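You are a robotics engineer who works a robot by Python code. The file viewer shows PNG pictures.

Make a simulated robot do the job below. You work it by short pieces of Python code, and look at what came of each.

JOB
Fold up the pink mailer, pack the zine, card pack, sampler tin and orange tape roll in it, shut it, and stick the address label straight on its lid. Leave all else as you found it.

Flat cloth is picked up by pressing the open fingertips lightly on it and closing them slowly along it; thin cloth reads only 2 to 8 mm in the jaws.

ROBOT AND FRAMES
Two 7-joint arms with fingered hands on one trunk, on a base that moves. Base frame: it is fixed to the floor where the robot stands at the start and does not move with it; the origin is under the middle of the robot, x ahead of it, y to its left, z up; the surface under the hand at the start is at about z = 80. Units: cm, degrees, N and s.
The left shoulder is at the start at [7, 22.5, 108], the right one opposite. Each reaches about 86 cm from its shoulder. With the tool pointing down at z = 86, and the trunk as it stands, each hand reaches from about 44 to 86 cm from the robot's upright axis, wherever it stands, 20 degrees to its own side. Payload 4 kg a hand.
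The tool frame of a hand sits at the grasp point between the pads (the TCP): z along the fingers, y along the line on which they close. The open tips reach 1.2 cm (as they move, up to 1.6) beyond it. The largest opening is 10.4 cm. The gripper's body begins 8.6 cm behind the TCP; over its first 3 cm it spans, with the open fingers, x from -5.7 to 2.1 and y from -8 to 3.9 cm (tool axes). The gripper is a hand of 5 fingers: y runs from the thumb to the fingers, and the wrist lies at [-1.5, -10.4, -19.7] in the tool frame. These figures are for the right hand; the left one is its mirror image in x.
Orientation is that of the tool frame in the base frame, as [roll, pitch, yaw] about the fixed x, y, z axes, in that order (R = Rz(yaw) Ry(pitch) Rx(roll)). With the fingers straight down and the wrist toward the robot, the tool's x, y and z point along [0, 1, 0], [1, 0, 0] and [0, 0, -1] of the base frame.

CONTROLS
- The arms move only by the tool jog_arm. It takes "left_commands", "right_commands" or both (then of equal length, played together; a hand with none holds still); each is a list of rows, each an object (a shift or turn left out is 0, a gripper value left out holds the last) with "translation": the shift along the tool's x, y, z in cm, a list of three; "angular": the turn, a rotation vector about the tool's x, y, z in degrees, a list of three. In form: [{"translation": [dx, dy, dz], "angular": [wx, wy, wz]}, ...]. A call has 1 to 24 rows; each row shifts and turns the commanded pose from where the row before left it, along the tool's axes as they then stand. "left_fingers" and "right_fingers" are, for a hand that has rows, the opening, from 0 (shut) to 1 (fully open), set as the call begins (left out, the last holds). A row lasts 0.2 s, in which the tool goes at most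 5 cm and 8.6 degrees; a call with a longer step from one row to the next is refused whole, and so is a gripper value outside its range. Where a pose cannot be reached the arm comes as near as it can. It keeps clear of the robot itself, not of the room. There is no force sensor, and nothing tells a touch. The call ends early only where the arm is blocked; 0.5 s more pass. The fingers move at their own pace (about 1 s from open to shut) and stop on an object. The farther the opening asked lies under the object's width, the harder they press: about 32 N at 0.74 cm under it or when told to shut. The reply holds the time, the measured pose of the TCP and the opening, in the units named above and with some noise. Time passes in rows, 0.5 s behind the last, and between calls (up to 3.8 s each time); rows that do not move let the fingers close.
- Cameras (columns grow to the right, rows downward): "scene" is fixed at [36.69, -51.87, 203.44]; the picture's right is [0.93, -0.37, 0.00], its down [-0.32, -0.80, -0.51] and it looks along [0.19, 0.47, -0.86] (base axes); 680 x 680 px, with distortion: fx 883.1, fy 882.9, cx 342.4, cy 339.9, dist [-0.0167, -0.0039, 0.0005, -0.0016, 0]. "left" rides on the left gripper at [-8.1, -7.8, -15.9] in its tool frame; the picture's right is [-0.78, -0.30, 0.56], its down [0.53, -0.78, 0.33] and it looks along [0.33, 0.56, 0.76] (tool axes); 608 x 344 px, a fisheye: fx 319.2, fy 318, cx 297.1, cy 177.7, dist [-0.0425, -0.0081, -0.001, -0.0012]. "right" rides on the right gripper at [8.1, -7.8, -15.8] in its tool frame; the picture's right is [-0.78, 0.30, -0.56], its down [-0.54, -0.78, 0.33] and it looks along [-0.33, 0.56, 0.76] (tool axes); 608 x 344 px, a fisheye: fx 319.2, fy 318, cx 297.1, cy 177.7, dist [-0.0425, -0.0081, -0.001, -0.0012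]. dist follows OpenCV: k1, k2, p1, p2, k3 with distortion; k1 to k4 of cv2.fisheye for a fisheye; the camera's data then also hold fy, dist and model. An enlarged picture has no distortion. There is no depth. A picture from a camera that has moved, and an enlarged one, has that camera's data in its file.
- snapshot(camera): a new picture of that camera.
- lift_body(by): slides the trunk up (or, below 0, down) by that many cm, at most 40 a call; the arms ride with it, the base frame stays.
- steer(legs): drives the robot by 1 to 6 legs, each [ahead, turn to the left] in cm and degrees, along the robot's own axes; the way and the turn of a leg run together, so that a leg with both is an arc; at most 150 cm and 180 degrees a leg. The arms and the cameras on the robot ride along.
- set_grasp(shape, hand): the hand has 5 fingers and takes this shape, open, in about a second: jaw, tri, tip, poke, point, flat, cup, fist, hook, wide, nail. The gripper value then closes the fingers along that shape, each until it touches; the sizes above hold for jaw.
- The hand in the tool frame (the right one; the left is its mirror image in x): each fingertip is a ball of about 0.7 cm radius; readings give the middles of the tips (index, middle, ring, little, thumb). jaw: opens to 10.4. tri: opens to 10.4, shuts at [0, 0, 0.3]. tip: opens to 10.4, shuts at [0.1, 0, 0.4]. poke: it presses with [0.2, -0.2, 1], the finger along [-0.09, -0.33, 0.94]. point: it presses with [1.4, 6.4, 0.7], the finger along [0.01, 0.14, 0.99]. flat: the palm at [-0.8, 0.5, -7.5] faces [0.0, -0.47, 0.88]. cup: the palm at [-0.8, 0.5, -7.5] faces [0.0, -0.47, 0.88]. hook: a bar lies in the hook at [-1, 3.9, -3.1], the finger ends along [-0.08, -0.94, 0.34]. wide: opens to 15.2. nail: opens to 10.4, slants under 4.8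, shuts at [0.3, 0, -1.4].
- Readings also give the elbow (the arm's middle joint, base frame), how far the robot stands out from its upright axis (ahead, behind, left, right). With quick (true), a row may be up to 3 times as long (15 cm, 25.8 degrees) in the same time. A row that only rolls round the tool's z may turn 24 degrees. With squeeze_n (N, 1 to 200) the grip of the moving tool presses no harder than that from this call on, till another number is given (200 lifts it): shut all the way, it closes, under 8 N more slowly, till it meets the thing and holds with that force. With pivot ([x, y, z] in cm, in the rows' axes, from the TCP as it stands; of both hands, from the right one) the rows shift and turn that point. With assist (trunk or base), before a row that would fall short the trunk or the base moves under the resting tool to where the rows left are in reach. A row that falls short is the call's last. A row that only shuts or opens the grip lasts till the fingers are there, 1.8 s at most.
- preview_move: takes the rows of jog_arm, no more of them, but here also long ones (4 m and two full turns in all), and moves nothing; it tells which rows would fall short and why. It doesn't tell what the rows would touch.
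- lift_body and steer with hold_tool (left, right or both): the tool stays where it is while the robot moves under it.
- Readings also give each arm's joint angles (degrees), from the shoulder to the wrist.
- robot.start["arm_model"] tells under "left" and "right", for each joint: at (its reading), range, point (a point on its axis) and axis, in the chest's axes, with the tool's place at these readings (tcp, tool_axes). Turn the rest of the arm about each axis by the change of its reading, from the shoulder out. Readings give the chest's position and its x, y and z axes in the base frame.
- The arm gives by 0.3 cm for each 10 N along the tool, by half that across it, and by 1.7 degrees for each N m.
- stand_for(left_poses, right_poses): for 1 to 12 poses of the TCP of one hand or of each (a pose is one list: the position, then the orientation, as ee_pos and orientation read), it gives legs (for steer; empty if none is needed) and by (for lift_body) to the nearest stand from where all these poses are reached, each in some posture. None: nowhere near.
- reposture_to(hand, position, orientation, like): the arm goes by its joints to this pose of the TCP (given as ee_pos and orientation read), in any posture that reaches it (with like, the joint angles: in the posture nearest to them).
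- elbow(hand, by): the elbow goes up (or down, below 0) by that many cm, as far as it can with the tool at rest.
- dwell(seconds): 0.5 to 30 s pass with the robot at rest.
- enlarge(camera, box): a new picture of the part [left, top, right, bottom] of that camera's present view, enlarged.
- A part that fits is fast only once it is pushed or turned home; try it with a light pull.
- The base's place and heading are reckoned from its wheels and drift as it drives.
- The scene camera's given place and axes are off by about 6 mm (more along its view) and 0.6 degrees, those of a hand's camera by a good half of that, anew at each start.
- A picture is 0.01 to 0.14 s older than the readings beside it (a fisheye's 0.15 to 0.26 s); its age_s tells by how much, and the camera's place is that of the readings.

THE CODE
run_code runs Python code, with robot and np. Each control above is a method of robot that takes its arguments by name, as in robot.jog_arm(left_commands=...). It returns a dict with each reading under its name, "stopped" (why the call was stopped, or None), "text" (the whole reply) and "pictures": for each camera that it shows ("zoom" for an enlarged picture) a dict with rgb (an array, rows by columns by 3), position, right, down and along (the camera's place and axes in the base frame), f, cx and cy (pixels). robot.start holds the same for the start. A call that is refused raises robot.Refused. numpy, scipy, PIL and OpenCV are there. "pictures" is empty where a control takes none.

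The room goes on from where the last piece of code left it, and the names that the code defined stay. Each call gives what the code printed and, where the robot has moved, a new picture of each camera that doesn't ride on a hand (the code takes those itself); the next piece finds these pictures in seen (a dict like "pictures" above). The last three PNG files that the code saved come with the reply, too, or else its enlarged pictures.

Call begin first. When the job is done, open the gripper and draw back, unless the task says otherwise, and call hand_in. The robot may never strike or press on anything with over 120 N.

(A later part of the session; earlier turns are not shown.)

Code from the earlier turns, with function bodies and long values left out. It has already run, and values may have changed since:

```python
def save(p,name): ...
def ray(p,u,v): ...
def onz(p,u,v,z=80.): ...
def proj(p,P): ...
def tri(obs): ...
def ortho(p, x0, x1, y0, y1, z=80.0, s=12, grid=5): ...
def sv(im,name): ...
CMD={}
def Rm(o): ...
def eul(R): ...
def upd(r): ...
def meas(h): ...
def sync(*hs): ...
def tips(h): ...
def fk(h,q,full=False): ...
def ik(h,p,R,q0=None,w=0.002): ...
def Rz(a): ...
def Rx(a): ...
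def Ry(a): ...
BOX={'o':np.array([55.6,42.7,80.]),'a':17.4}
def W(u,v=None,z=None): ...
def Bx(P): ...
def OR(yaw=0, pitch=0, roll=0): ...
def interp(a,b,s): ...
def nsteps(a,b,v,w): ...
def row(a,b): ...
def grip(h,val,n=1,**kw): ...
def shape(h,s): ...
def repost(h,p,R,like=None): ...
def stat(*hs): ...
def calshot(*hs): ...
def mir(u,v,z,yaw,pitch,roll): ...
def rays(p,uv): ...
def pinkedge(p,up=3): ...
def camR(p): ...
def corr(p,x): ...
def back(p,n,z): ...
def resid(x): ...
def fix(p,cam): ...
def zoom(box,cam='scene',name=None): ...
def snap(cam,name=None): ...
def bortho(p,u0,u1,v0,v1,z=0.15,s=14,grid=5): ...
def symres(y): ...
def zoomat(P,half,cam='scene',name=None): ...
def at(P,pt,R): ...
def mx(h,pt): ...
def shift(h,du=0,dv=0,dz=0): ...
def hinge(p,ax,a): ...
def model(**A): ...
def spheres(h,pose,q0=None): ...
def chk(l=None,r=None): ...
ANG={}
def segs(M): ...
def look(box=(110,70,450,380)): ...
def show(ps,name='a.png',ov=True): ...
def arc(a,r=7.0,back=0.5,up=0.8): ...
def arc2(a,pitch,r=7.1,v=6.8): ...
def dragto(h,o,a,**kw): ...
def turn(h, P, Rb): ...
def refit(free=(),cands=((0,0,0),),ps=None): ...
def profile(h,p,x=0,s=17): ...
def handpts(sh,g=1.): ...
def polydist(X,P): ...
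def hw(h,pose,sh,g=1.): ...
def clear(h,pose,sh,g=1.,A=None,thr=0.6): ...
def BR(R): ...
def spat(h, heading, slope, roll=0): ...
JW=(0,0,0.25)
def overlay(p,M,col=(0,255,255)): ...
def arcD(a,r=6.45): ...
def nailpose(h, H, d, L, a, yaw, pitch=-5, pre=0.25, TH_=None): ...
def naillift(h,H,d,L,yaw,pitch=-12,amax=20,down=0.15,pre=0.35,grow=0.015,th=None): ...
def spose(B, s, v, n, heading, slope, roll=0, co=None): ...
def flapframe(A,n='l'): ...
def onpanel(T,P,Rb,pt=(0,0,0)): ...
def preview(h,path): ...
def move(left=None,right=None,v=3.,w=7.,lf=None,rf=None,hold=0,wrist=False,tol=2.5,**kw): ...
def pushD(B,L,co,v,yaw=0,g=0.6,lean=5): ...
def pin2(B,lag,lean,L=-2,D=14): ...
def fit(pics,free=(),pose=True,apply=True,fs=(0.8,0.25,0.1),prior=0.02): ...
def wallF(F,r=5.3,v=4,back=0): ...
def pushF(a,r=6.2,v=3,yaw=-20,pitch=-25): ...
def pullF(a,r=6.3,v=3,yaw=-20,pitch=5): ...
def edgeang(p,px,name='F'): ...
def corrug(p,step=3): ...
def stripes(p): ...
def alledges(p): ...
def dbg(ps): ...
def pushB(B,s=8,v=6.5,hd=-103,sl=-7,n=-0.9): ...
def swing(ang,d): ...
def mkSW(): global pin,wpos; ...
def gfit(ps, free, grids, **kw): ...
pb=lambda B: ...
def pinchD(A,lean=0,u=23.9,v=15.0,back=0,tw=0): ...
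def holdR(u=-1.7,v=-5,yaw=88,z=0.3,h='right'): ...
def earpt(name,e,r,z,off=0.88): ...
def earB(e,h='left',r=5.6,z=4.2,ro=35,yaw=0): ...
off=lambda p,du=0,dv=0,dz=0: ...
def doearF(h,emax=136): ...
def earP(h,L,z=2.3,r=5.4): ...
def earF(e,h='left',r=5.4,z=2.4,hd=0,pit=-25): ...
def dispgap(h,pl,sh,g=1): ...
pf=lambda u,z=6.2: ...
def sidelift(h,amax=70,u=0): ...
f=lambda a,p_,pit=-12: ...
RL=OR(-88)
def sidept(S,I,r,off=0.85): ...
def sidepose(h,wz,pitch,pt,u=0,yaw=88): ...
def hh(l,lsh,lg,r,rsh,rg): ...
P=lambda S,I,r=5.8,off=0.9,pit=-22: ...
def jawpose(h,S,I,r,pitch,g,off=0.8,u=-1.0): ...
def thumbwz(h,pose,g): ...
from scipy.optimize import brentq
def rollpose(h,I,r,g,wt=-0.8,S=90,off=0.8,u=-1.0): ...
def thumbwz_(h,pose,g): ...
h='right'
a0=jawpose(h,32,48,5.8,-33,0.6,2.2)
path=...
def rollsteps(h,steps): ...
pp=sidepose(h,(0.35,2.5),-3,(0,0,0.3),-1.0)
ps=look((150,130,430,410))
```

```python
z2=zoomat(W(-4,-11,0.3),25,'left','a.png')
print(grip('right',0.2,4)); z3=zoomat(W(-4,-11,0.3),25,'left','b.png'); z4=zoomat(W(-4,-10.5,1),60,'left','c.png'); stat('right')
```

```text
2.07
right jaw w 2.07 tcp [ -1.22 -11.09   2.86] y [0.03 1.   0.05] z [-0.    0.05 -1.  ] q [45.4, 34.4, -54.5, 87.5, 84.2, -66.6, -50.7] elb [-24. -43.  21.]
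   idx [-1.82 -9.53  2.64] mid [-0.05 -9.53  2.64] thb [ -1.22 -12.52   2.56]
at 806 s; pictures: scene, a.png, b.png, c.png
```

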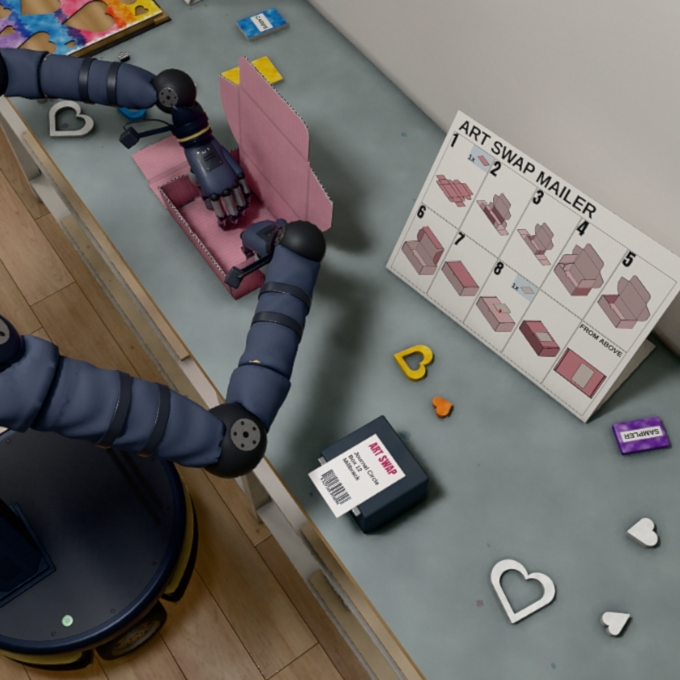

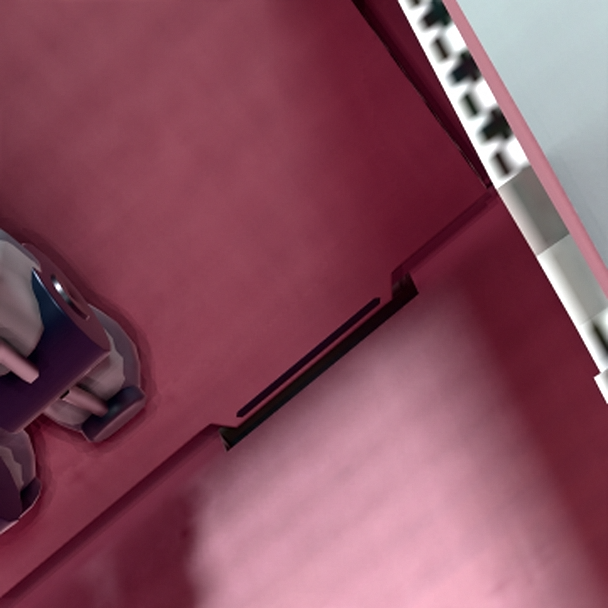

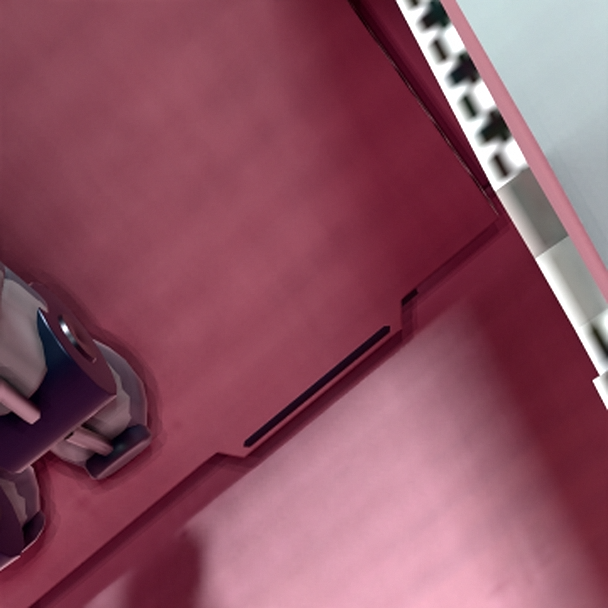

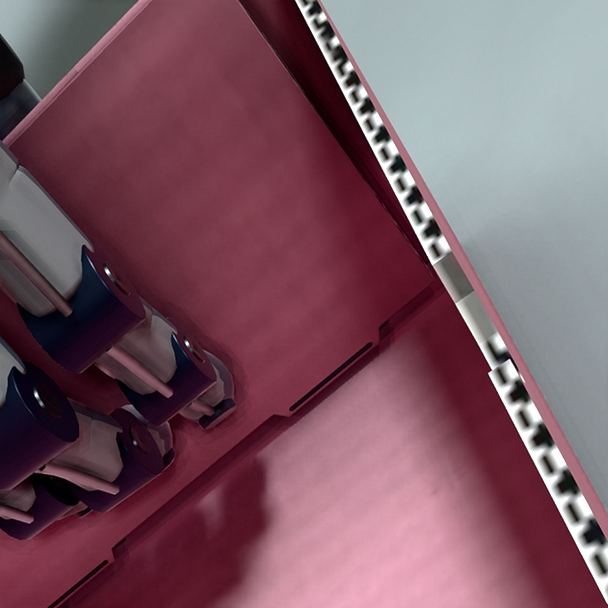

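```python
def onv(p,px,v):
    d=(rays(p,np.array([px],float))@camR(p).T)[0]; o=Bx(np.array(p['position'])); d=Rz(-BOX['a'])@d; return np.round(o+d*(v-o[1])/d[1],2)
def onzb(p,px,z):
    d=(rays(p,np.array([px],float))@camR(p).T)[0]; o=Bx(np.array(p['position'])); d=Rz(-BOX['a'])@d; return np.round(o+d*(z-o[2])/d[2],2)
print('cam',Bx(np.array(z2['position'])))
print('slot',onzb(z2,(228,449),0.17),onzb(z2,(417,292),0.17),onzb(z2,(409,274),0.17))
vs=onzb(z2,(228,449),0.17)[1]
for px in [(237,427),(391,299),(215,424),(393,273),(489,186)]: print(px,onv(z2,px,vs-0.15))
for px in [(246,457),(401,329),(219,452),(401,298)]: print(px,onv(z3,px,vs+0.5))
```

```text
cam [-9.35 13.31 17.42]
slot [ -2.25 -10.19   0.17] [ -5.26 -10.21   0.17] [ -5.27 -10.59   0.17]
(237, 427) [ -2.49 -10.34   0.23]
(391, 299) [ -4.95 -10.34   0.24]
(215, 424) [ -2.33 -10.34   0.47]
(393, 273) [ -5.18 -10.34   0.5 ]
(489, 186) [ -6.66 -10.34   0.58]
(246, 457) [-2.51 -9.69  0.35]
(401, 329) [-4.96 -9.69  0.36]
(219, 452) [-2.33 -9.69  0.66]
(401, 298) [-5.21 -9.69  0.7 ]
at 806 s; pictures: none, as the robot has not moved
```

```python
z5=zoomat(W(-7.2,-11.3,7.4),28,'right','a.png'); z6=zoomat(W(-7.2,-11.3,7.4),30,'scene','b.png'); z7=zoomat(W(7.2,-11.3,7.4),35,'left','c.png')
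print(Bx(np.array(z5['position'])))
```

```text
[ -9.47 -19.15  18.52]
at 806 s; pictures: a.png, b.png, c.png
```

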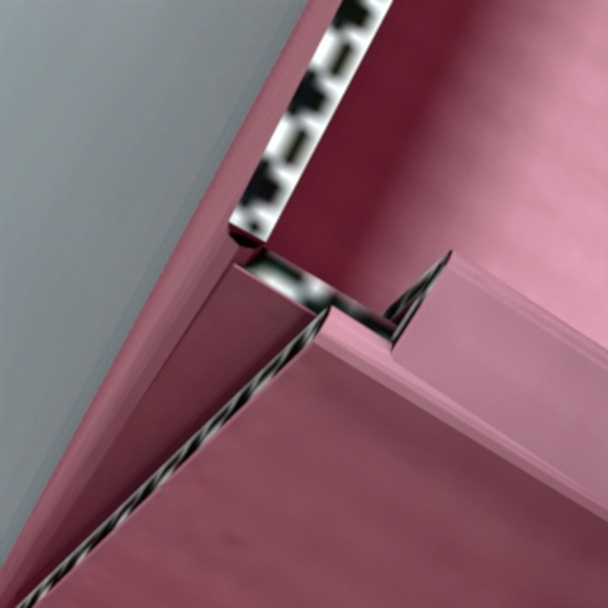

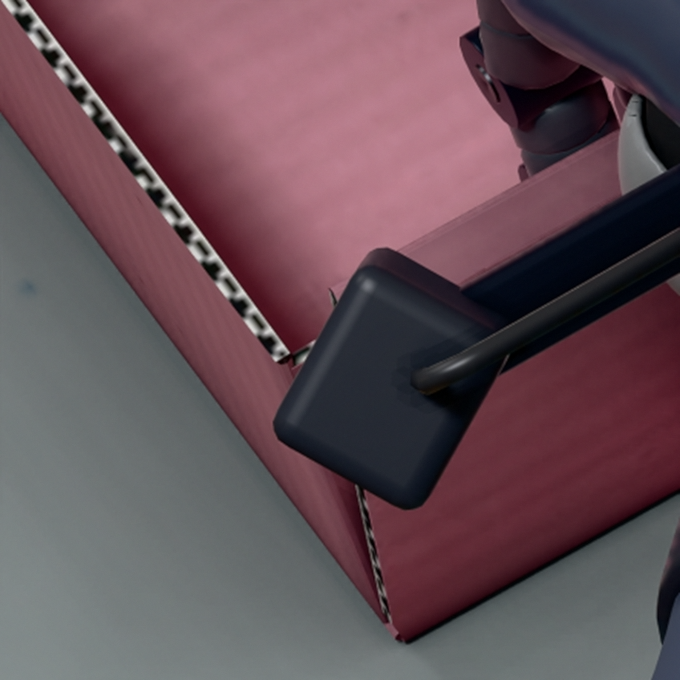

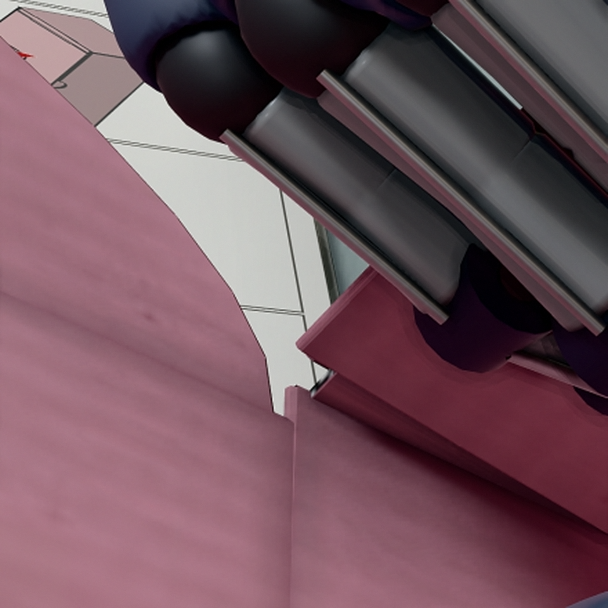

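```python
print(grip('right',0.32,4)); z8=zoomat(W(-4,-11,0.3),25,'left','a.png'); stat('right'); z9=zoomat(W(-7.2,-11.3,7.4),28,'right','b.png')
```

```text
3.36
right jaw w 3.36 tcp [ -1.21 -11.12   2.87] y [0.03 1.   0.05] z [-0.    0.05 -1.  ] q [45.4, 34.5, -54.5, 87.5, 84.2, -66.6, -50.7] elb [-24. -43.  21.]
   idx [-1.72 -8.7   2.58] mid [-0.03 -8.78  2.57] thb [ -1.33 -13.54   2.48]
at 807 s; pictures: scene, a.png, b.png
```

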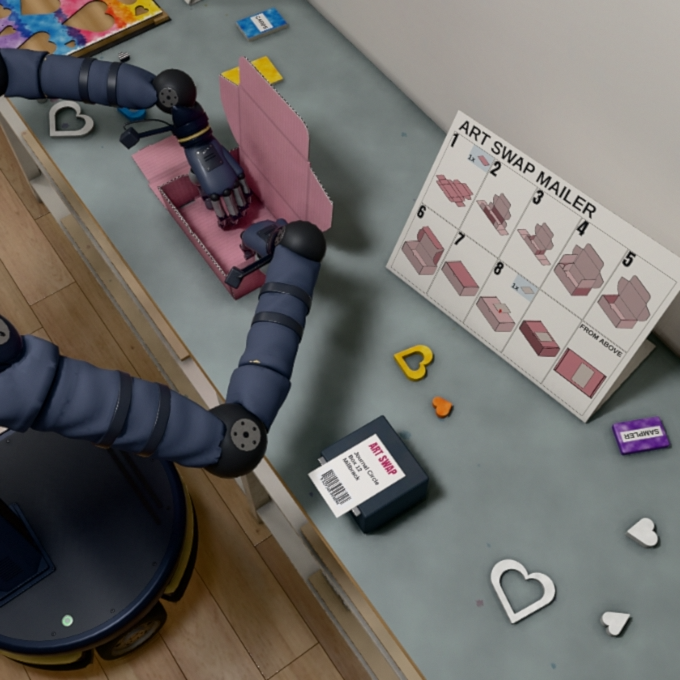

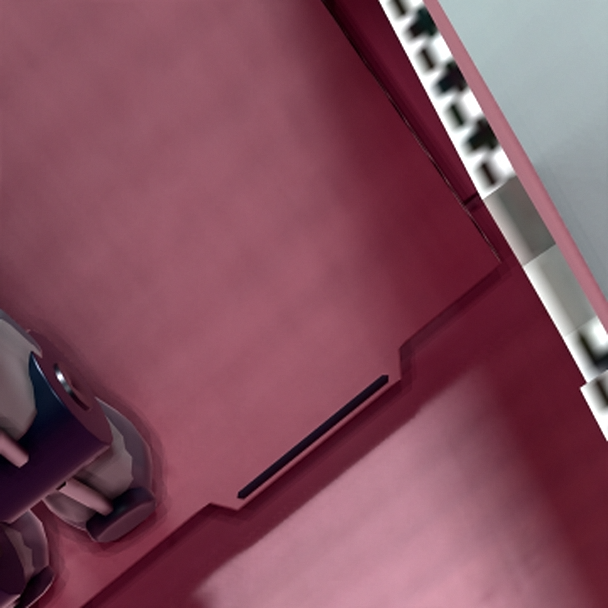

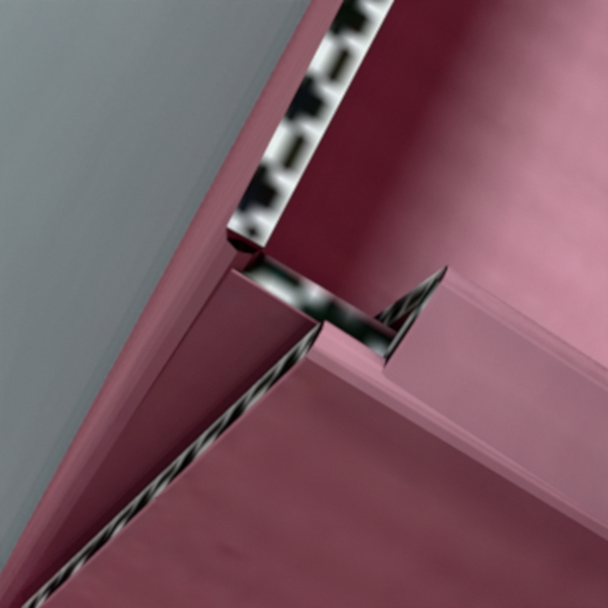

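```python
move(right=sidepose(h,(0.4,3.2),-3,(0,0,0.3),-1.0),v=0.5); print(grip('right',0.0,4,squeeze_n=28)); za=zoomat(W(-4,-11,0.3),25,'left','a.png')
move(right=sidepose(h,(0.4,2.0),-3,(0,0,0.3),-1.0),v=0.25,hold=2); stat('right'); zb=zoomat(W(-4,-11,0.3),25,'left','b.png'); zc=zoomat(W(-7.2,-11.3,7.4),28,'right','c.png')
```

```text
1.48
right off by [-0.26 -0.3   0.99] 0.3
right jaw w 1.49 tcp [ -1.26 -11.57   3.29] y [0.03 1.   0.05] z [ 0.01  0.05 -1.  ] q [45.4, 34.7, -54.1, 87.5, 84.3, -66.8, -51.1] elb [-24. -43.  21.]
   idx [ -1.82 -10.19   3.08] mid [ -0.09 -10.04   3.26] thb [ -1.31 -12.06   3.24]
at 813 s; pictures: scene, a.png, b.png, c.png
```

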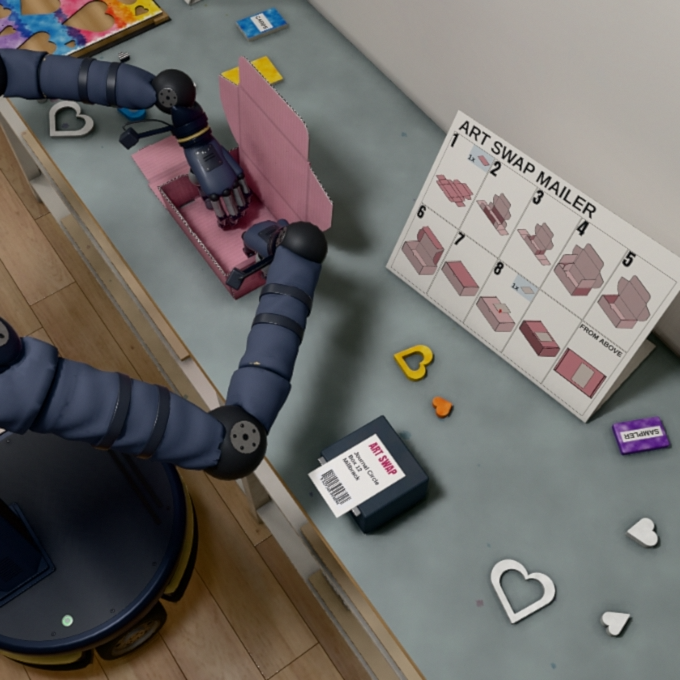

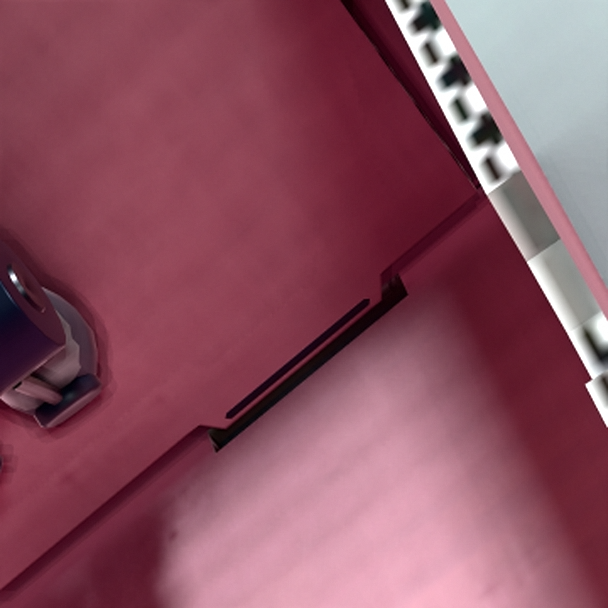

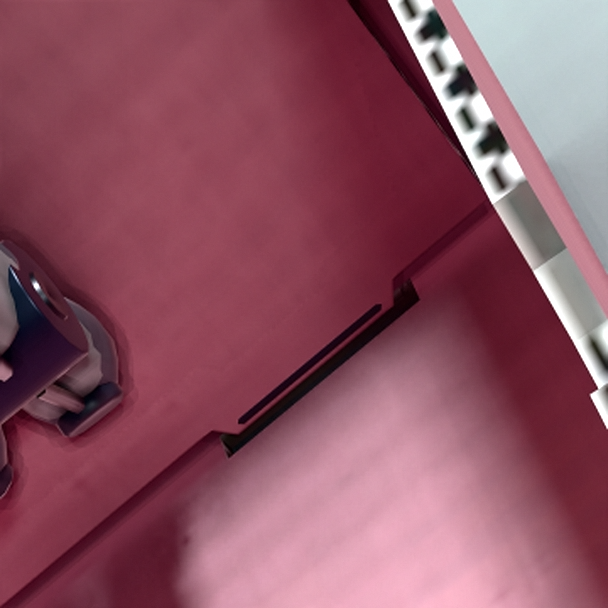

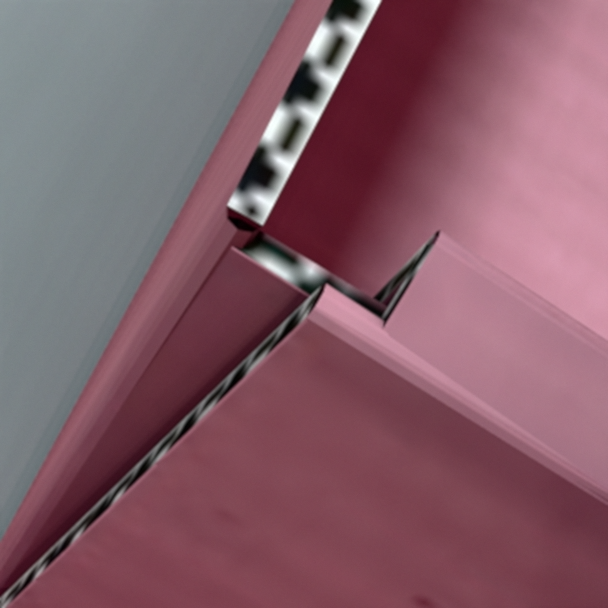

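```python
print('zb slot',onzb(zb,(229,457),0.17),onzb(zb,(419,298),0.17),onzb(zb,(410,281),0.17))
print('za slot',onzb(za,(217,451),0.17),onzb(za,(408,294),0.17),onzb(za,(398,276),0.17))
vs=onzb(za,(217,451),0.17)[1]
for px in [(237,510),(400,381)]: print(px,onv(z8,px,vs+1.97))
def onu(p,px,u):
    d=(rays(p,np.array([px],float))@camR(p).T)[0]; o=Bx(np.array(p['position'])); d=Rz(-BOX['a'])@d; return np.round(o+d*(u-o[0])/d[0],2)
for px in [(323,284),(384,325),(439,232),(262,224),(228,209),(232,247),(258,232)]: print(px,onzb(zc,px,7.65),onzb(zc,px,7.4))
print(zc['f'],z7['f'])
for px in [(297,347),(312,392),(290,388),(372,268)]: print(px,onv(z7,px,-11+0.55),onv(z7,px,-11.3+0.55))
```

```text
zb slot [ -2.28 -10.15   0.17] [ -5.33 -10.18   0.17] [ -5.31 -10.54   0.17]
za slot [ -2.11 -10.35   0.17] [ -5.18 -10.34   0.17] [ -5.16 -10.74   0.17]
(237, 510) [-2.4  -8.38  0.82]
(400, 381) [-4.85 -8.38  0.79]
(323, 284) [ -7.27 -11.29   7.65] [ -7.22 -11.11   7.4 ]
(384, 325) [ -6.82 -11.31   7.65] [ -6.76 -11.12   7.4 ]
(439, 232) [ -6.75 -10.45   7.65] [ -6.68 -10.24   7.4 ]
(262, 224) [ -7.76 -11.16   7.65] [ -7.72 -10.97   7.4 ]
(228, 209) [ -7.98 -11.21   7.65] [ -7.95 -11.02   7.4 ]
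(232, 247) [ -7.86 -11.43   7.65] [ -7.82 -11.25   7.4 ]
(258, 232) [ -7.76 -11.23   7.65] [ -7.72 -11.04   7.4 ]
2268.1 1856.6
(297, 347) [  7.22 -10.45   8.04] [  7.43 -10.75   7.92]
(312, 392) [  7.79 -10.45   7.48] [  8.01 -10.75   7.35]
(290, 388) [  7.91 -10.45   7.73] [  8.13 -10.75   7.61]
(372, 268) [  5.45 -10.45   8.06] [  5.64 -10.75   7.94]
at 813 s; pictures: none, as the robot has not moved
```

```python
move(right=sidepose(h,(0.55,1.9),12,(0,0,0.3),-1.0),v=0.25,w=2,hold=2); stat('right'); zb=zoomat(W(-4,-11,0.3),25,'left','a.png'); zc=zoomat(W(-7.2,-11.3,7.4),28,'right','b.png'); zd=zoomat(W(7.2,-11.3,7.4),35,'left','c.png')
```

```text
right off by [-0.18 -0.35  0.91] 0.4
right jaw w 1.47 tcp [ -1.18 -11.39   3.1 ] y [ 0.04  0.98 -0.21] z [-0.   -0.21 -0.98] q [52.4, 29.9, -61.5, 87.1, 72.9, -75.4, -39.2] elb [-21. -40.  23.]
   idx [ -1.78 -10.34   2.68] mid [ -0.04 -10.16   2.81] thb [ -1.34 -12.14   3.17]
at 816 s; pictures: scene, a.png, b.png, c.png
```

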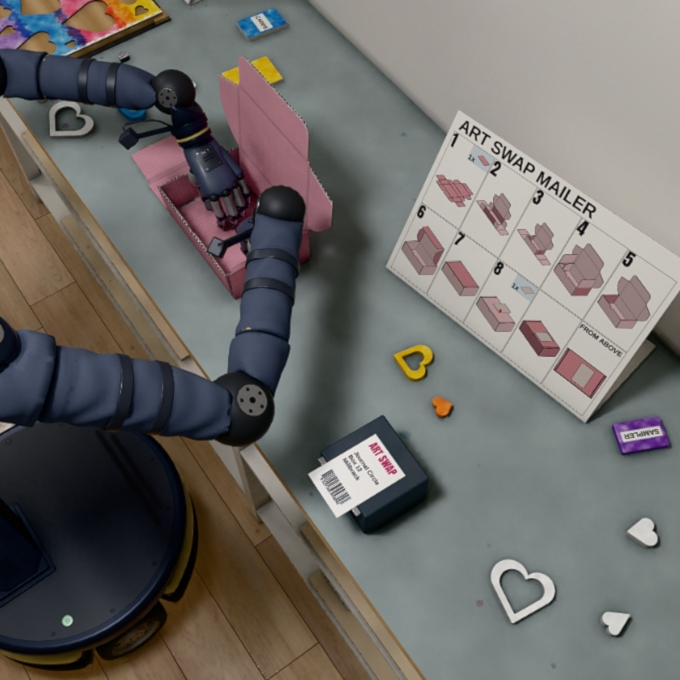

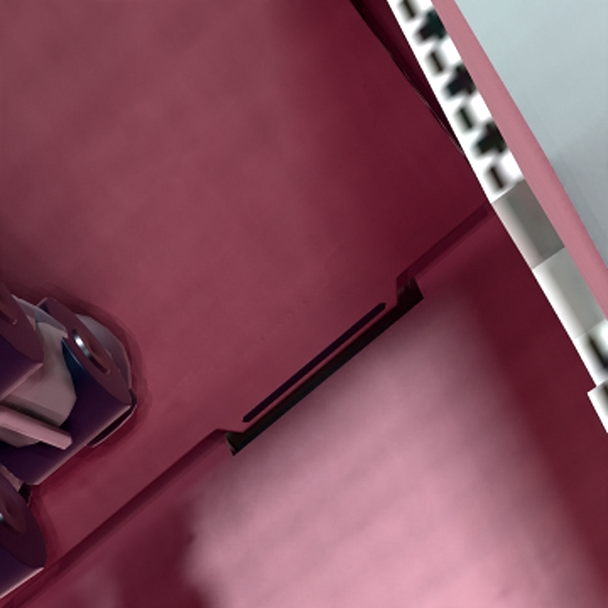

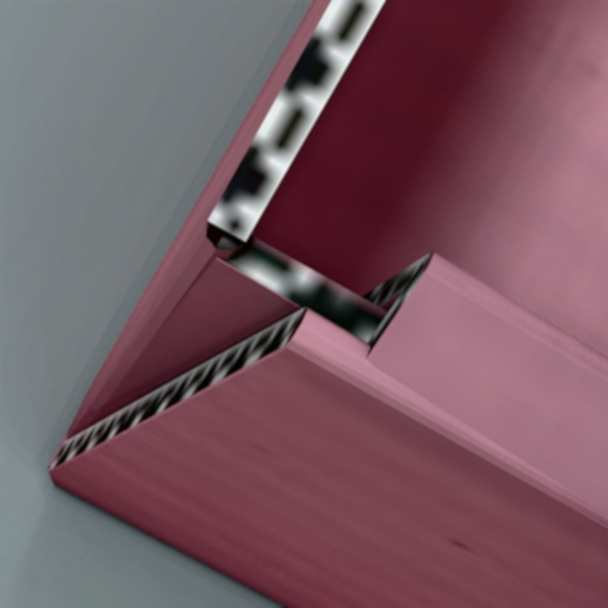

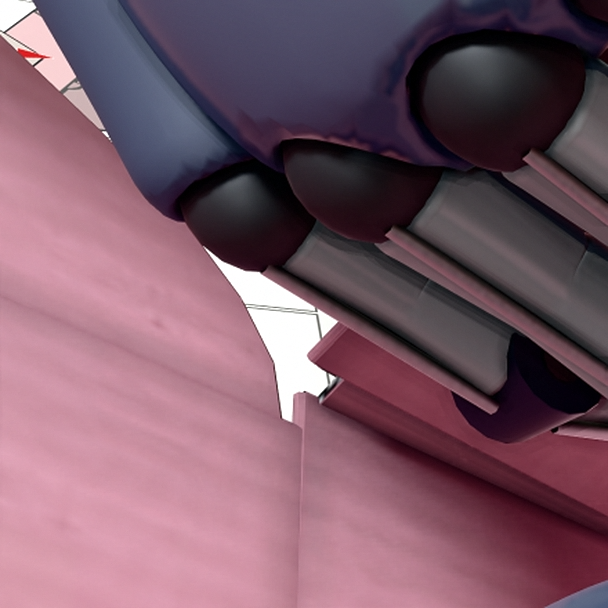

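```python
print(grip('right',0.0,3,squeeze_n=8)); stat('right'); za=zoomat(W(-4,-11,0.3),25,'left','a.png')
move(right=sidepose(h,(0.55,1.7),8,(0,0,0.3),-1.0),v=0.25,w=2,squeeze_n=3); stat('right'); zb=zoomat(W(-4,-11,0.3),25,'left','b.png')
print(grip('right',0.27,4)); stat('right'); zc=zoomat(W(-4,-11,0.3),25,'left','c.png')
```

```text
1.59
right jaw w 1.59 tcp [ -1.17 -11.26   2.61] y [ 0.04  0.98 -0.22] z [-0.01 -0.22 -0.98] q [52.2, 29.6, -61.8, 86.7, 72.6, -75.0, -39.4] elb [-21. -40.  23.]
   idx [ -1.75 -10.12   2.14] mid [-0.05 -9.6   2.05] thb [ -1.23 -12.18   2.57]
right jaw w 1.82 tcp [ -1.16 -11.17   2.31] y [ 0.03  0.99 -0.15] z [-0.   -0.15 -0.99] q [50.1, 30.7, -59.9, 86.5, 75.3, -72.4, -42.7] elb [-22. -40.  22.]
   idx [-1.75 -9.64  1.76] mid [-0.05 -9.15  1.8 ] thb [ -1.22 -12.28   2.12]
2.74
right jaw w 2.74 tcp [ -1.2  -10.81   2.06] y [ 0.03  0.99 -0.14] z [-0.01 -0.14 -0.99] q [50.0, 30.6, -60.0, 86.5, 75.3, -72.3, -42.7] elb [-22. -41.  22.]
   idx [-1.66 -8.74  1.38] mid [-0.   -8.78  1.32] thb [ -1.22 -12.99   2.03]
at 819 s; pictures: scene, a.png, b.png, c.png
```

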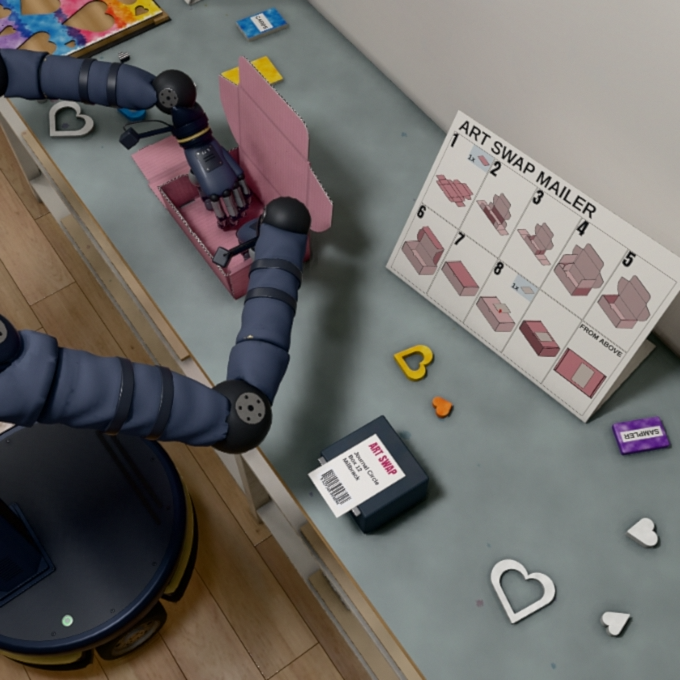

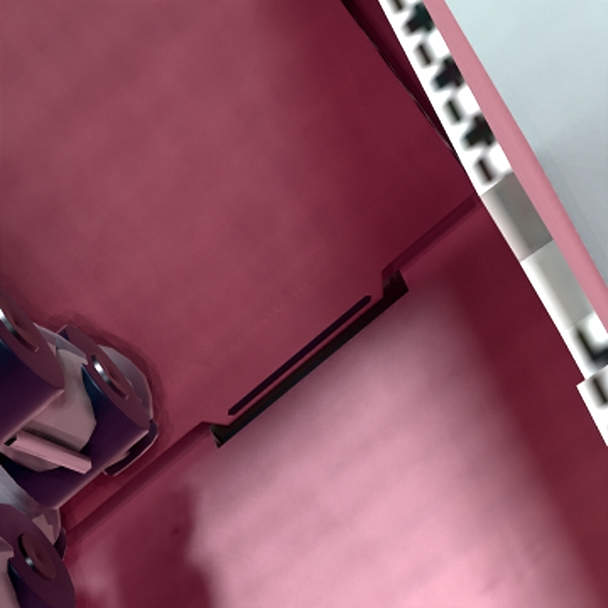

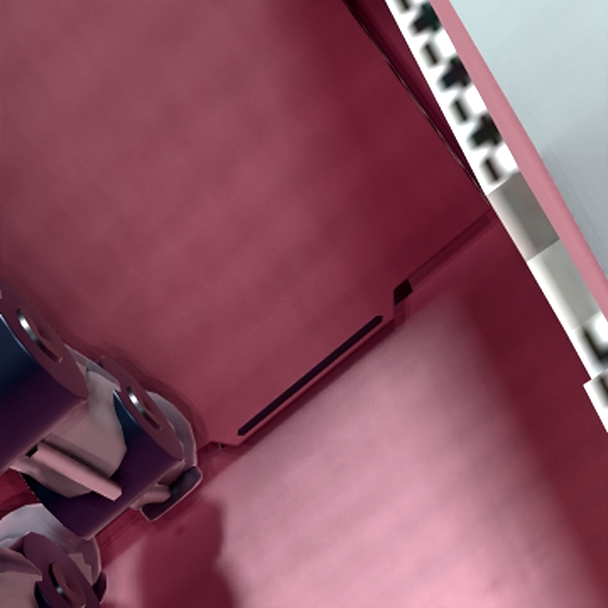

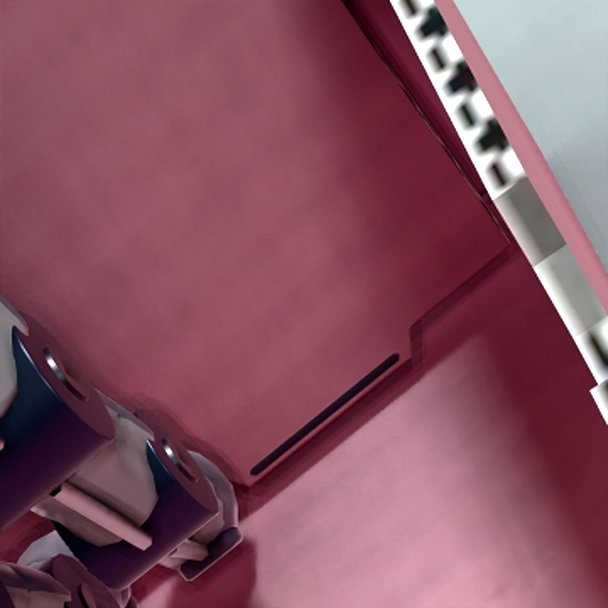

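```python
RP=sidepose('right',(1.35,3.0),-8,(0,0,0.3),0.8)
print(clear('right',RP,'jaw',0.27,dict(ANG,Sr=90,Ir=157),thr=0.8))
PK=np.array([-0.22,0.2,0.3])
for yaw in (-88,-70,-55):
  for pit in (-19,-30):
    for roll in (0,-10,10):
        lp=at((-5.5,-10.7,8.3),PK,OR(yaw,pit,roll)); print(yaw,pit,roll,hh(lp,'poke',1,RP,'jaw',0.27),clear('left',lp,'poke',1,dict(ANG,Sr=90,Ir=157)),end=' '); chk(lp,RP)
```

```text
{'Br:thbT': 0.3, 'Sr:thb': 0.6, 'Sr:thbT': -0.1, 'Ir:idx': 0.5, 'Ir:idxT': -0.1, 'Ir:mid': 0.7, 'Ir:midT': -0.2, 'Ir:rng': 0.7, 'Ir:rngT': -0.1, 'Ir:litT': 0.4}
-88 -19 0 -0.6 {'Fr:idxT': 0.1, 'Sr:idxT': 0.3, 'Ir:idx': 0.6, 'Ir:idxT': -0.3} gap 1.5 (6, 5) | L [ 51  22 -65  91 -91  51 137] 0.0 low 12.0 | R [ 45  31 -51  82  88 -66 -57] 0.0 low 7.8
-88 -19 -10 -1.2 {'Fr:idxT': 0.1, 'Sr:idxT': 0.3, 'Ir:idx': 0.5, 'Ir:idxT': -0.3} gap 0.3 (6, 5) | L [ 52  20 -64  84 -83  56 137] 0.0 low 12.0 | R [ 45  31 -51  82  88 -66 -57] 0.0 low 7.8
-88 -19 10 0.2 {'Fr:idxT': 0.1, 'Sr:idxT': 0.3, 'Ir:idx': 0.5, 'Ir:idxT': -0.3} gap 2.8 (6, 5) | L [  49   24  -66   97 -101   46  138] 0.0 low 11.8 | R [ 45  31 -51  82  88 -66 -57] 0.0 low 7.8
-88 -30 0 -0.6 {'Fr:idxT': 0.1, 'Sr:idxT': 0.3, 'Ir:idx': 0.6, 'Ir:idxT': -0.3} gap 1.7 (6, 5) | L [ 44  23 -59  89 -81  47 123] 0.0 low 10.8 | R [ 45  31 -51  82  88 -66 -57] 0.0 low 7.8
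-88 -30 -10 -1.4 {'Fr:idxT': 0.1, 'Sr:idxT': 0.3, 'Ir:idx': 0.6, 'Ir:idxT': -0.3} gap 0.7 (6, 5) | L [ 45  21 -58  84 -75  52 126] 0.0 low 10.8 | R [ 45  31 -51  82  88 -66 -57] 0.0 low 7.8
-88 -30 10 0.1 {'Fr:idxT': 0.1, 'Sr:idxT': 0.3, 'Ir:idx': 0.6, 'Ir:idxT': -0.3} gap 2.9 (6, 5) | L [ 43  25 -60  94 -86  42 119] 0.0 low 10.6 | R [ 45  31 -51  82  88 -66 -57] 0.0 low 7.8
-70 -19 0 -0.9 {'Fr:idxT': 0.1, 'Sr:idxT': 0.3, 'Ir:idx': 0.6, 'Ir:idxT': -0.3} gap 2.2 (6, 5) | L [  41   23  -58  102 -120   49  166] 0.0 low 12.0 | R [ 45  31 -51  82  88 -66 -57] 0.0 low 7.8
-70 -19 -10 -1.3 {'Fr:idxT': 0.1, 'Sr:idxT': 0.3, 'Ir:idx': 0.5, 'Ir:idxT': -0.3} gap 1.2 (6, 5) | L [  46   24  -62   97 -107   47  165] 0.0 low 12.0 | R [ 45  31 -51  82  88 -66 -57] 0.0 low 7.8
-70 -19 10 -0.1 {'Fr:idxT': 0.1, 'Sr:idxT': 0.3, 'Ir:idx': 0.5, 'Ir:idxT': -0.3} gap 3.3 (6, 5) | L [  36   21  -56  107 -133   52  164] 0.0 low 10.6 | R [ 45  31 -51  82  88 -66 -57] 0.0 low 7.8
-70 -30 0 -0.4 {'Fr:idxT': 0.1, 'Sr:idxT': 0.3, 'Ir:idx': 0.6, 'Ir:idxT': -0.3} gap 2.9 (6, 5) | L [  35   25  -56  102 -113   37  154] 0.0 low 10.8 | R [ 45  31 -51  82  88 -66 -57] 0.0 low 7.8
-70 -30 -10 -1.1 {'Fr:idxT': 0.1, 'Sr:idxT': 0.3, 'Ir:idx': 0.6, 'Ir:idxT': -0.3} gap 2.1 (6, 5) | L [  39   26  -59   98 -100   36  155] 0.0 low 10.8 | R [ 45  31 -51  82  88 -66 -57] 0.0 low 7.8
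-70 -30 10 0.4 {'Fr:idxT': 0.1, 'Sr:idxT': 0.3, 'Ir:idx': 0.6, 'Ir:idxT': -0.3} gap 3.9 (6, 5) | L [  30   24  -53  106 -124   39  151] 0.0 low 9.2 | R [ 45  31 -51  82  88 -66 -57] 0.0 low 7.8
-55 -19 0 -0.6 {'Fr:idxT': 0.1, 'Sr:idxT': 0.3, 'Ir:idx': 0.6, 'Ir:idxT': -0.3} gap 2.9 (6, 5) | L [  22    9  -39  109 -148   64  170] 0.0 low 5.3 | R [ 45  31 -51  82  88 -66 -57] 0.0 low 7.8
-55 -19 -10 -1.3 {'Fr:idxT': 0.1, 'Sr:idxT': 0.3, 'Ir:idx': 0.6, 'Ir:idxT': -0.3} gap 2.2 (6, 5) | L [  22    8  -35  106 -138   65  170] 0.0 low 5.3 | R [ 45  31 -51  82  88 -66 -57] 0.0 low 7.8
-55 -19 10 0.1 {'Fr:idxT': 0.1, 'Sr:idxT': 0.3, 'Ir:idx': 0.5, 'Ir:idxT': -0.3} gap 3.8 (6, 5) | L [  21    9  -44  112 -157   63  170] 0.0 low 5.2 | R [ 45  31 -51  82  88 -66 -57] 0.0 low 7.8
-55 -30 0 -0.2 {'Fr:idxT': 0.1, 'Sr:idxT': 0.3, 'Ir:idx': 0.6, 'Ir:idxT': -0.3} gap 3.9 (6, 5) | L [  18   14  -41  110 -143   47  167] 0.0 low 4.9 | R [ 45  31 -51  82  88 -66 -57] 0.0 low 7.8
-55 -30 -10 -0.8 {'Fr:idxT': 0.1, 'Sr:idxT': 0.3, 'Ir:idx': 0.6, 'Ir:idxT': -0.3} gap 3.3 (6, 5) | L [  19   15  -40  107 -134   46  170] 0.0 low 5.4 | R [ 45  31 -51  82  88 -66 -57] 0.0 low 7.8
-55 -30 10 0.8 {'Fr:idxT': 0.1, 'Sr:idxT': 0.3, 'Ir:idx': 0.6, 'Ir:idxT': -0.3} gap 4.6 (6, 5) | L [  15   12  -41  112 -152   48  162] 0.0 low 4.1 | R [ 45  31 -51  82  88 -66 -57] 0.0 low 7.8
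at 819 s; pictures: none, as the robot has not moved
```

```python
RP=sidepose('right',(1.35,3.0),-12,(0,0,0.3),1.4)
print(clear('right',RP,'jaw',0.27,dict(ANG,Sr=90,Ir=157),thr=1.2))
for sh,pt in (('poke',PK),('point',np.array([-1.4,6.25,0.]))):
  for yaw in (-88,-78):
    for pit in ((-19,-30) if sh=='poke' else (5,-10,-20)):
      for roll in (5,15):
        lp=at((-6,-10.7,8.3),pt,OR(yaw,pit,roll)); print(sh,yaw,pit,roll,hh(lp,sh,1,RP,'jaw',0.27),{k:v for k,v in clear('left',lp,sh,1,dict(ANG,Sr=90,Ir=157)).items() if 'idx' not in k},end=' '); chk(lp,RP)
```

```text
{'B:lit': 1.1, 'B:litT': 1.1, 'L:lit': 1.2, 'Br:thb': 1.0, 'Br:thbT': 0.3, 'Sr:thb': 0.7, 'Sr:thbT': -0.1, 'Ir:idx': 0.5, 'Ir:idxT': -0.1, 'Ir:mid': 0.7, 'Ir:midT': -0.1, 'Ir:rng': 0.7, 'Ir:rngT': -0.1, 'Ir:lit': 0.9, 'Ir:litT': 0.3}
poke -88 -19 5 0.8 {} gap 2.9 (6, 5) | L [ 50  24 -66  95 -96  48 138] 0.0 low 12.0 | R [ 43  31 -48  79  91 -66 -62] 0.0 low 7.4
poke -88 -19 15 1.6 {} gap 4.3 (6, 5) | L [  47   25  -65  101 -107   45  139] 0.0 low 11.7 | R [ 43  31 -48  79  91 -66 -62] 0.0 low 7.4
poke -88 -30 5 0.9 {} gap 3.2 (6, 5) | L [ 43  25 -60  93 -84  44 122] 0.0 low 10.7 | R [ 43  31 -48  79  91 -66 -62] 0.0 low 7.4
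poke -88 -30 15 1.7 {} gap 4.5 (6, 5) | L [ 42  27 -61  98 -90  39 118] 0.0 low 10.5 | R [ 43  31 -48  79  91 -66 -62] 0.0 low 7.4
poke -78 -19 5 0.6 {} gap 3.3 (6, 5) | L [  45   24  -62  101 -113   47  155] 0.0 low 12.0 | R [ 43  31 -48  79  91 -66 -62] 0.0 low 7.4
poke -78 -19 15 1.5 {} gap 4.6 (6, 5) | L [  40   23  -59  106 -126   48  154] 0.0 low 11.7 | R [ 43  31 -48  79  91 -66 -62] 0.0 low 7.4
poke -78 -30 5 1.0 {} gap 3.9 (6, 5) | L [  40   27  -61  100 -100   36  140] 0.0 low 10.7 | R [ 43  31 -48  79  91 -66 -62] 0.0 low 7.4
poke -78 -30 15 1.9 {} gap 5.0 (6, 5) | L [  37   27  -59  104 -111   35  139] 0.0 low 10.5 | R [ 43  31 -48  79  91 -66 -62] 0.0 low 7.4
point -88 5 5 0.6 {} gap 3.4 (6, 5) | L [  61   23  -72   97 -106   67  154] 0.0 low 14.2 | R [ 43  31 -48  79  91 -66 -62] 0.0 low 7.4
point -88 5 15 1.3 {} gap 4.7 (6, 5) | L [  57   25  -70  105 -120   67  157] 0.0 low 14.0 | R [ 43  31 -48  79  91 -66 -62] 0.0 low 7.4
point -88 -10 5 0.8 {} gap 4.1 (6, 5) | L [ 53  29 -67  96 -97  54 140] 0.0 low 11.6 | R [ 43  31 -48  79  91 -66 -62] 0.0 low 7.4
point -88 -10 15 1.5 {} gap 5.1 (6, 5) | L [  50   31  -66  103 -109   51  141] 0.0 low 11.5 | R [ 43  31 -48  79  91 -66 -62] 0.0 low 7.4
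point -88 -20 5 0.9 {} gap 4.6 (6, 5) | L [ 47  30 -63  93 -87  49 126] 0.0 low 9.6 | R [ 43  31 -48  79  91 -66 -62] 0.0 low 7.4
point -88 -20 15 1.5 {} gap 5.4 (6, 5) | L [ 45  32 -64  99 -95  43 124] 0.0 low 9.6 | R [ 43  31 -48  79  91 -66 -62] 0.0 low 7.4
point -78 5 5 1.5 {} gap 4.1 (6, 5) | L [  58   24  -69  102 -116   69  168] 0.0 low 14.2 | R [ 43  31 -48  79  91 -66 -62] 0.0 low 7.4
point -78 5 15 2.1 {} gap 5.3 (6, 5) | L [  53   24  -67  109 -130   72  170] 0.0 low 14.0 | R [ 43  31 -48  79  91 -66 -62] 0.0 low 7.4
point -78 -10 5 1.9 {} gap 5.1 (6, 5) | L [  48   30  -64  104 -112   53  157] 0.0 low 11.6 | R [ 43  31 -48  79  91 -66 -62] 0.0 low 7.4
point -78 -10 15 2.4 {} gap 5.9 (6, 5) | L [  43   30  -61  109 -125   54  157] 0.0 low 11.5 | R [ 43  31 -48  79  91 -66 -62] 0.0 low 7.4
point -78 -20 5 2.0 {} gap 5.7 (6, 5) | L [  43   33  -63  102 -103   42  144] 0.0 low 9.6 | R [ 43  31 -48  79  91 -66 -62] 0.0 low 7.4
point -78 -20 15 2.5 {} gap 6.4 (6, 5) | L [  39   33  -60  107 -115   41  144] 0.0 low 9.6 | R [ 43  31 -48  79  91 -66 -62] 0.0 low 7.4
at 819 s; pictures: none, as the robot has not moved
```

```python
move(right=RP,v=0.5,w=3,squeeze_n=15); stat('right')
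move(left=at((-1.2,5.0,3),JW,RL)); sync('left'); move(left=at((-2.5,4.0,13),JW,RL))
shape('left','poke'); grip('left',0.,3); sync('left'); p,R=meas('left'); print(np.round((tips('left')-p)@R,2)); PK=((tips('left')-p)@R)[0]
RK=OR(-85,-22,12)
move(left=at((-5.9,-4,13),PK,RK)); move(left=at((-5.9,-10.7,9.8),PK,RK),v=1.5,hold=2); stat()
ANG.update(Sr=90,Ir=157); ps=look((150,130,430,410)); fit(ps,('F','B')); show(ps,'b.png'); za=zoomat(W(-6,-11,8),40,'right','a.png')
```

```text
right jaw w 2.71 tcp [  1.12 -10.29   3.45] y [0.03 0.98 0.21] z [ 0.01  0.21 -0.98] q [43.6, 31.6, -49.1, 79.7, 92.1, -65.4, -61.6] elb [-24. -41.  20.]
   idx [ 0.66 -8.1   3.53] mid [ 2.26 -8.12  3.51] thb [  1.05 -12.5    2.74]
[[-0.19  0.04  0.33]
 [ 0.98 -0.38 -4.72]
 [ 2.5  -0.63 -5.56]
 [ 3.72 -0.89 -6.22]
 [-0.58 -0.38 -4.14]]
left poke w 0.0 tcp [ -5.76 -10.7   10.33] y [ 0.   -0.93  0.37] z [ 0.23 -0.36 -0.91] q [49.2, 26.4, -66.4, 102.2, -105.5, 41.8, 143.7] elb [-25.  33.  21.]
   idx [ -5.87 -10.87  10.01] mid [-5.88 -8.56 14.67] thb [-7.27 -8.91 13.82]
right jaw w 2.93 tcp [  1.35 -10.26   3.31] y [0.03 0.98 0.21] z [ 0.    0.21 -0.98] q [43.6, 31.7, -49.1, 79.8, 92.1, -65.4, -61.5] elb [-24. -41.  20.]
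   idx [ 0.9  -8.07  3.38] mid [ 2.43 -8.1   3.49] thb [  1.22 -12.37   2.51]
fit d [0.09 0.48 0.12] {'F': 85.5, 'B': 87.1} med 0.05
at 829 s; pictures: scene, b.png, a.png
```

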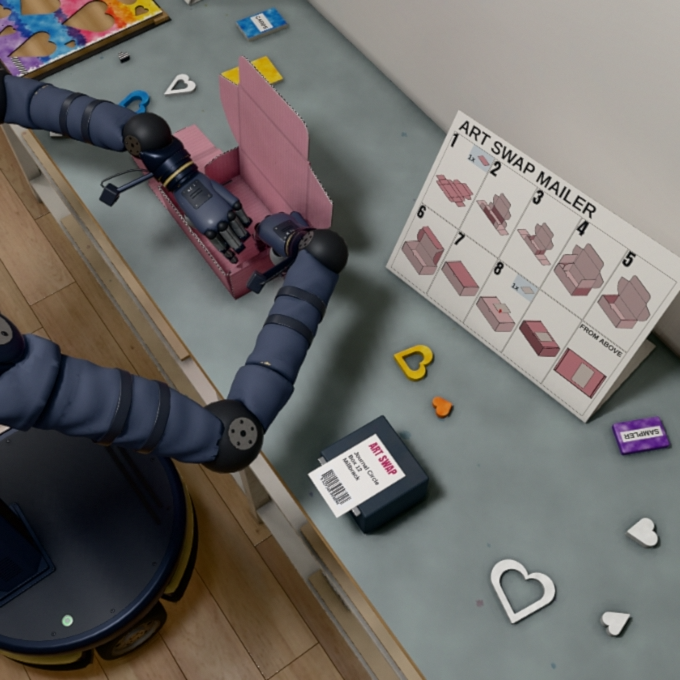

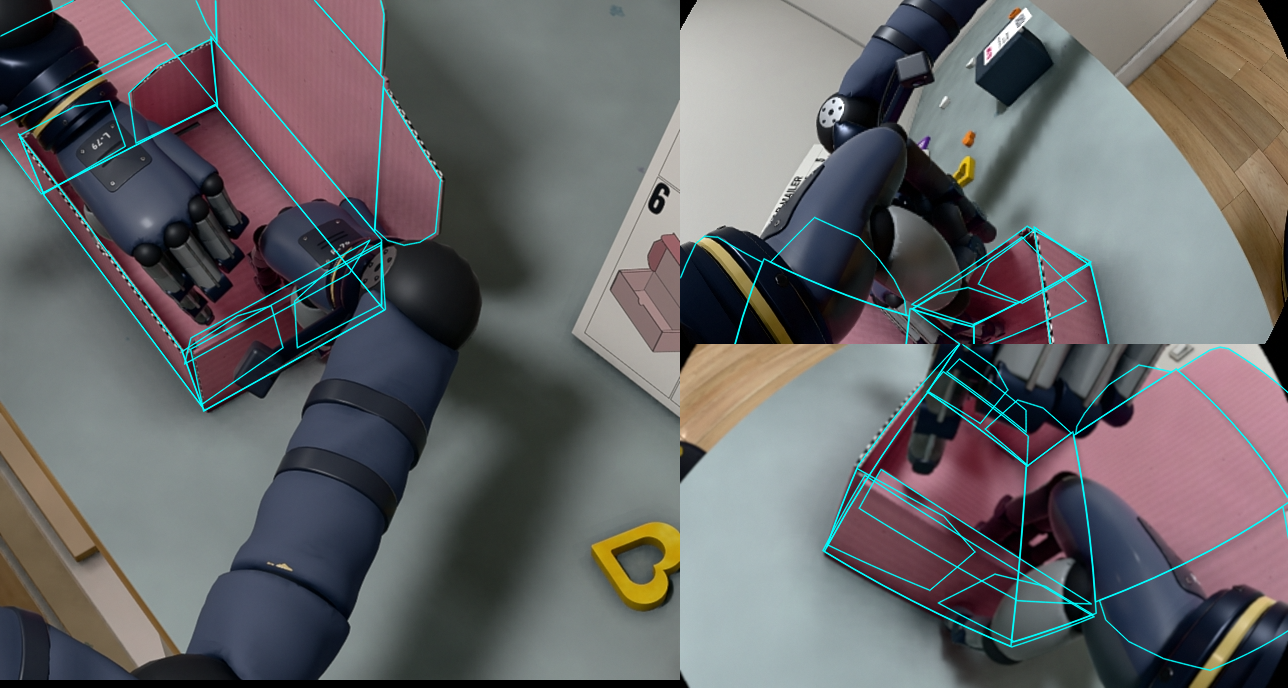

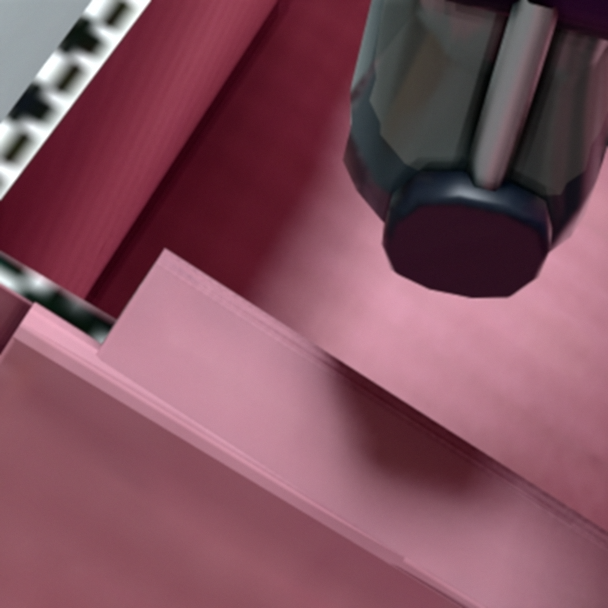

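```python
for px in [(163,248),(99,350),(33,303)]: print(px,onzb(za,px,7.68),onzb(za,px,7.95))
RK=OR(-85,-32,12)
move(left=at((-5.8,-10.6,9.6),PK,RK),v=1,hold=1); 
for z in (8.8,8.4,7.9):
    move(left=at((-5.8,-10.6,z),PK,RK),v=0.3,hold=1); p,R=meas('left'); print(z,Bx(p+R@PK),Bx(tips('left')[0]))
    if z==8.8: zb=zoomat(W(-6,-11,8),40,'right','a.png')
zc=zoomat(W(-6,-11,8),40,'right','b.png'); zd=zoomat(W(-6,-11,8),45,'left','c.png')
```

```text
(163, 248) [ -7.02 -10.9    7.68] [ -7.03 -11.18   7.95]
(99, 350) [ -7.03 -11.9    7.68] [ -7.04 -12.15   7.95]
(33, 303) [ -7.46 -11.86   7.68] [ -7.46 -12.11   7.95]
8.8 [ -5.88 -10.64   9.06] [ -5.88 -10.64   9.06]
8.4 [ -5.66 -10.69   8.65] [ -5.66 -10.69   8.65]
left off by [-0.18 -0.09  0.66] 0.8
7.9 [ -5.97 -10.7    8.56] [ -6.01 -10.86   8.64]
at 832 s; pictures: scene, a.png, b.png, c.png
```

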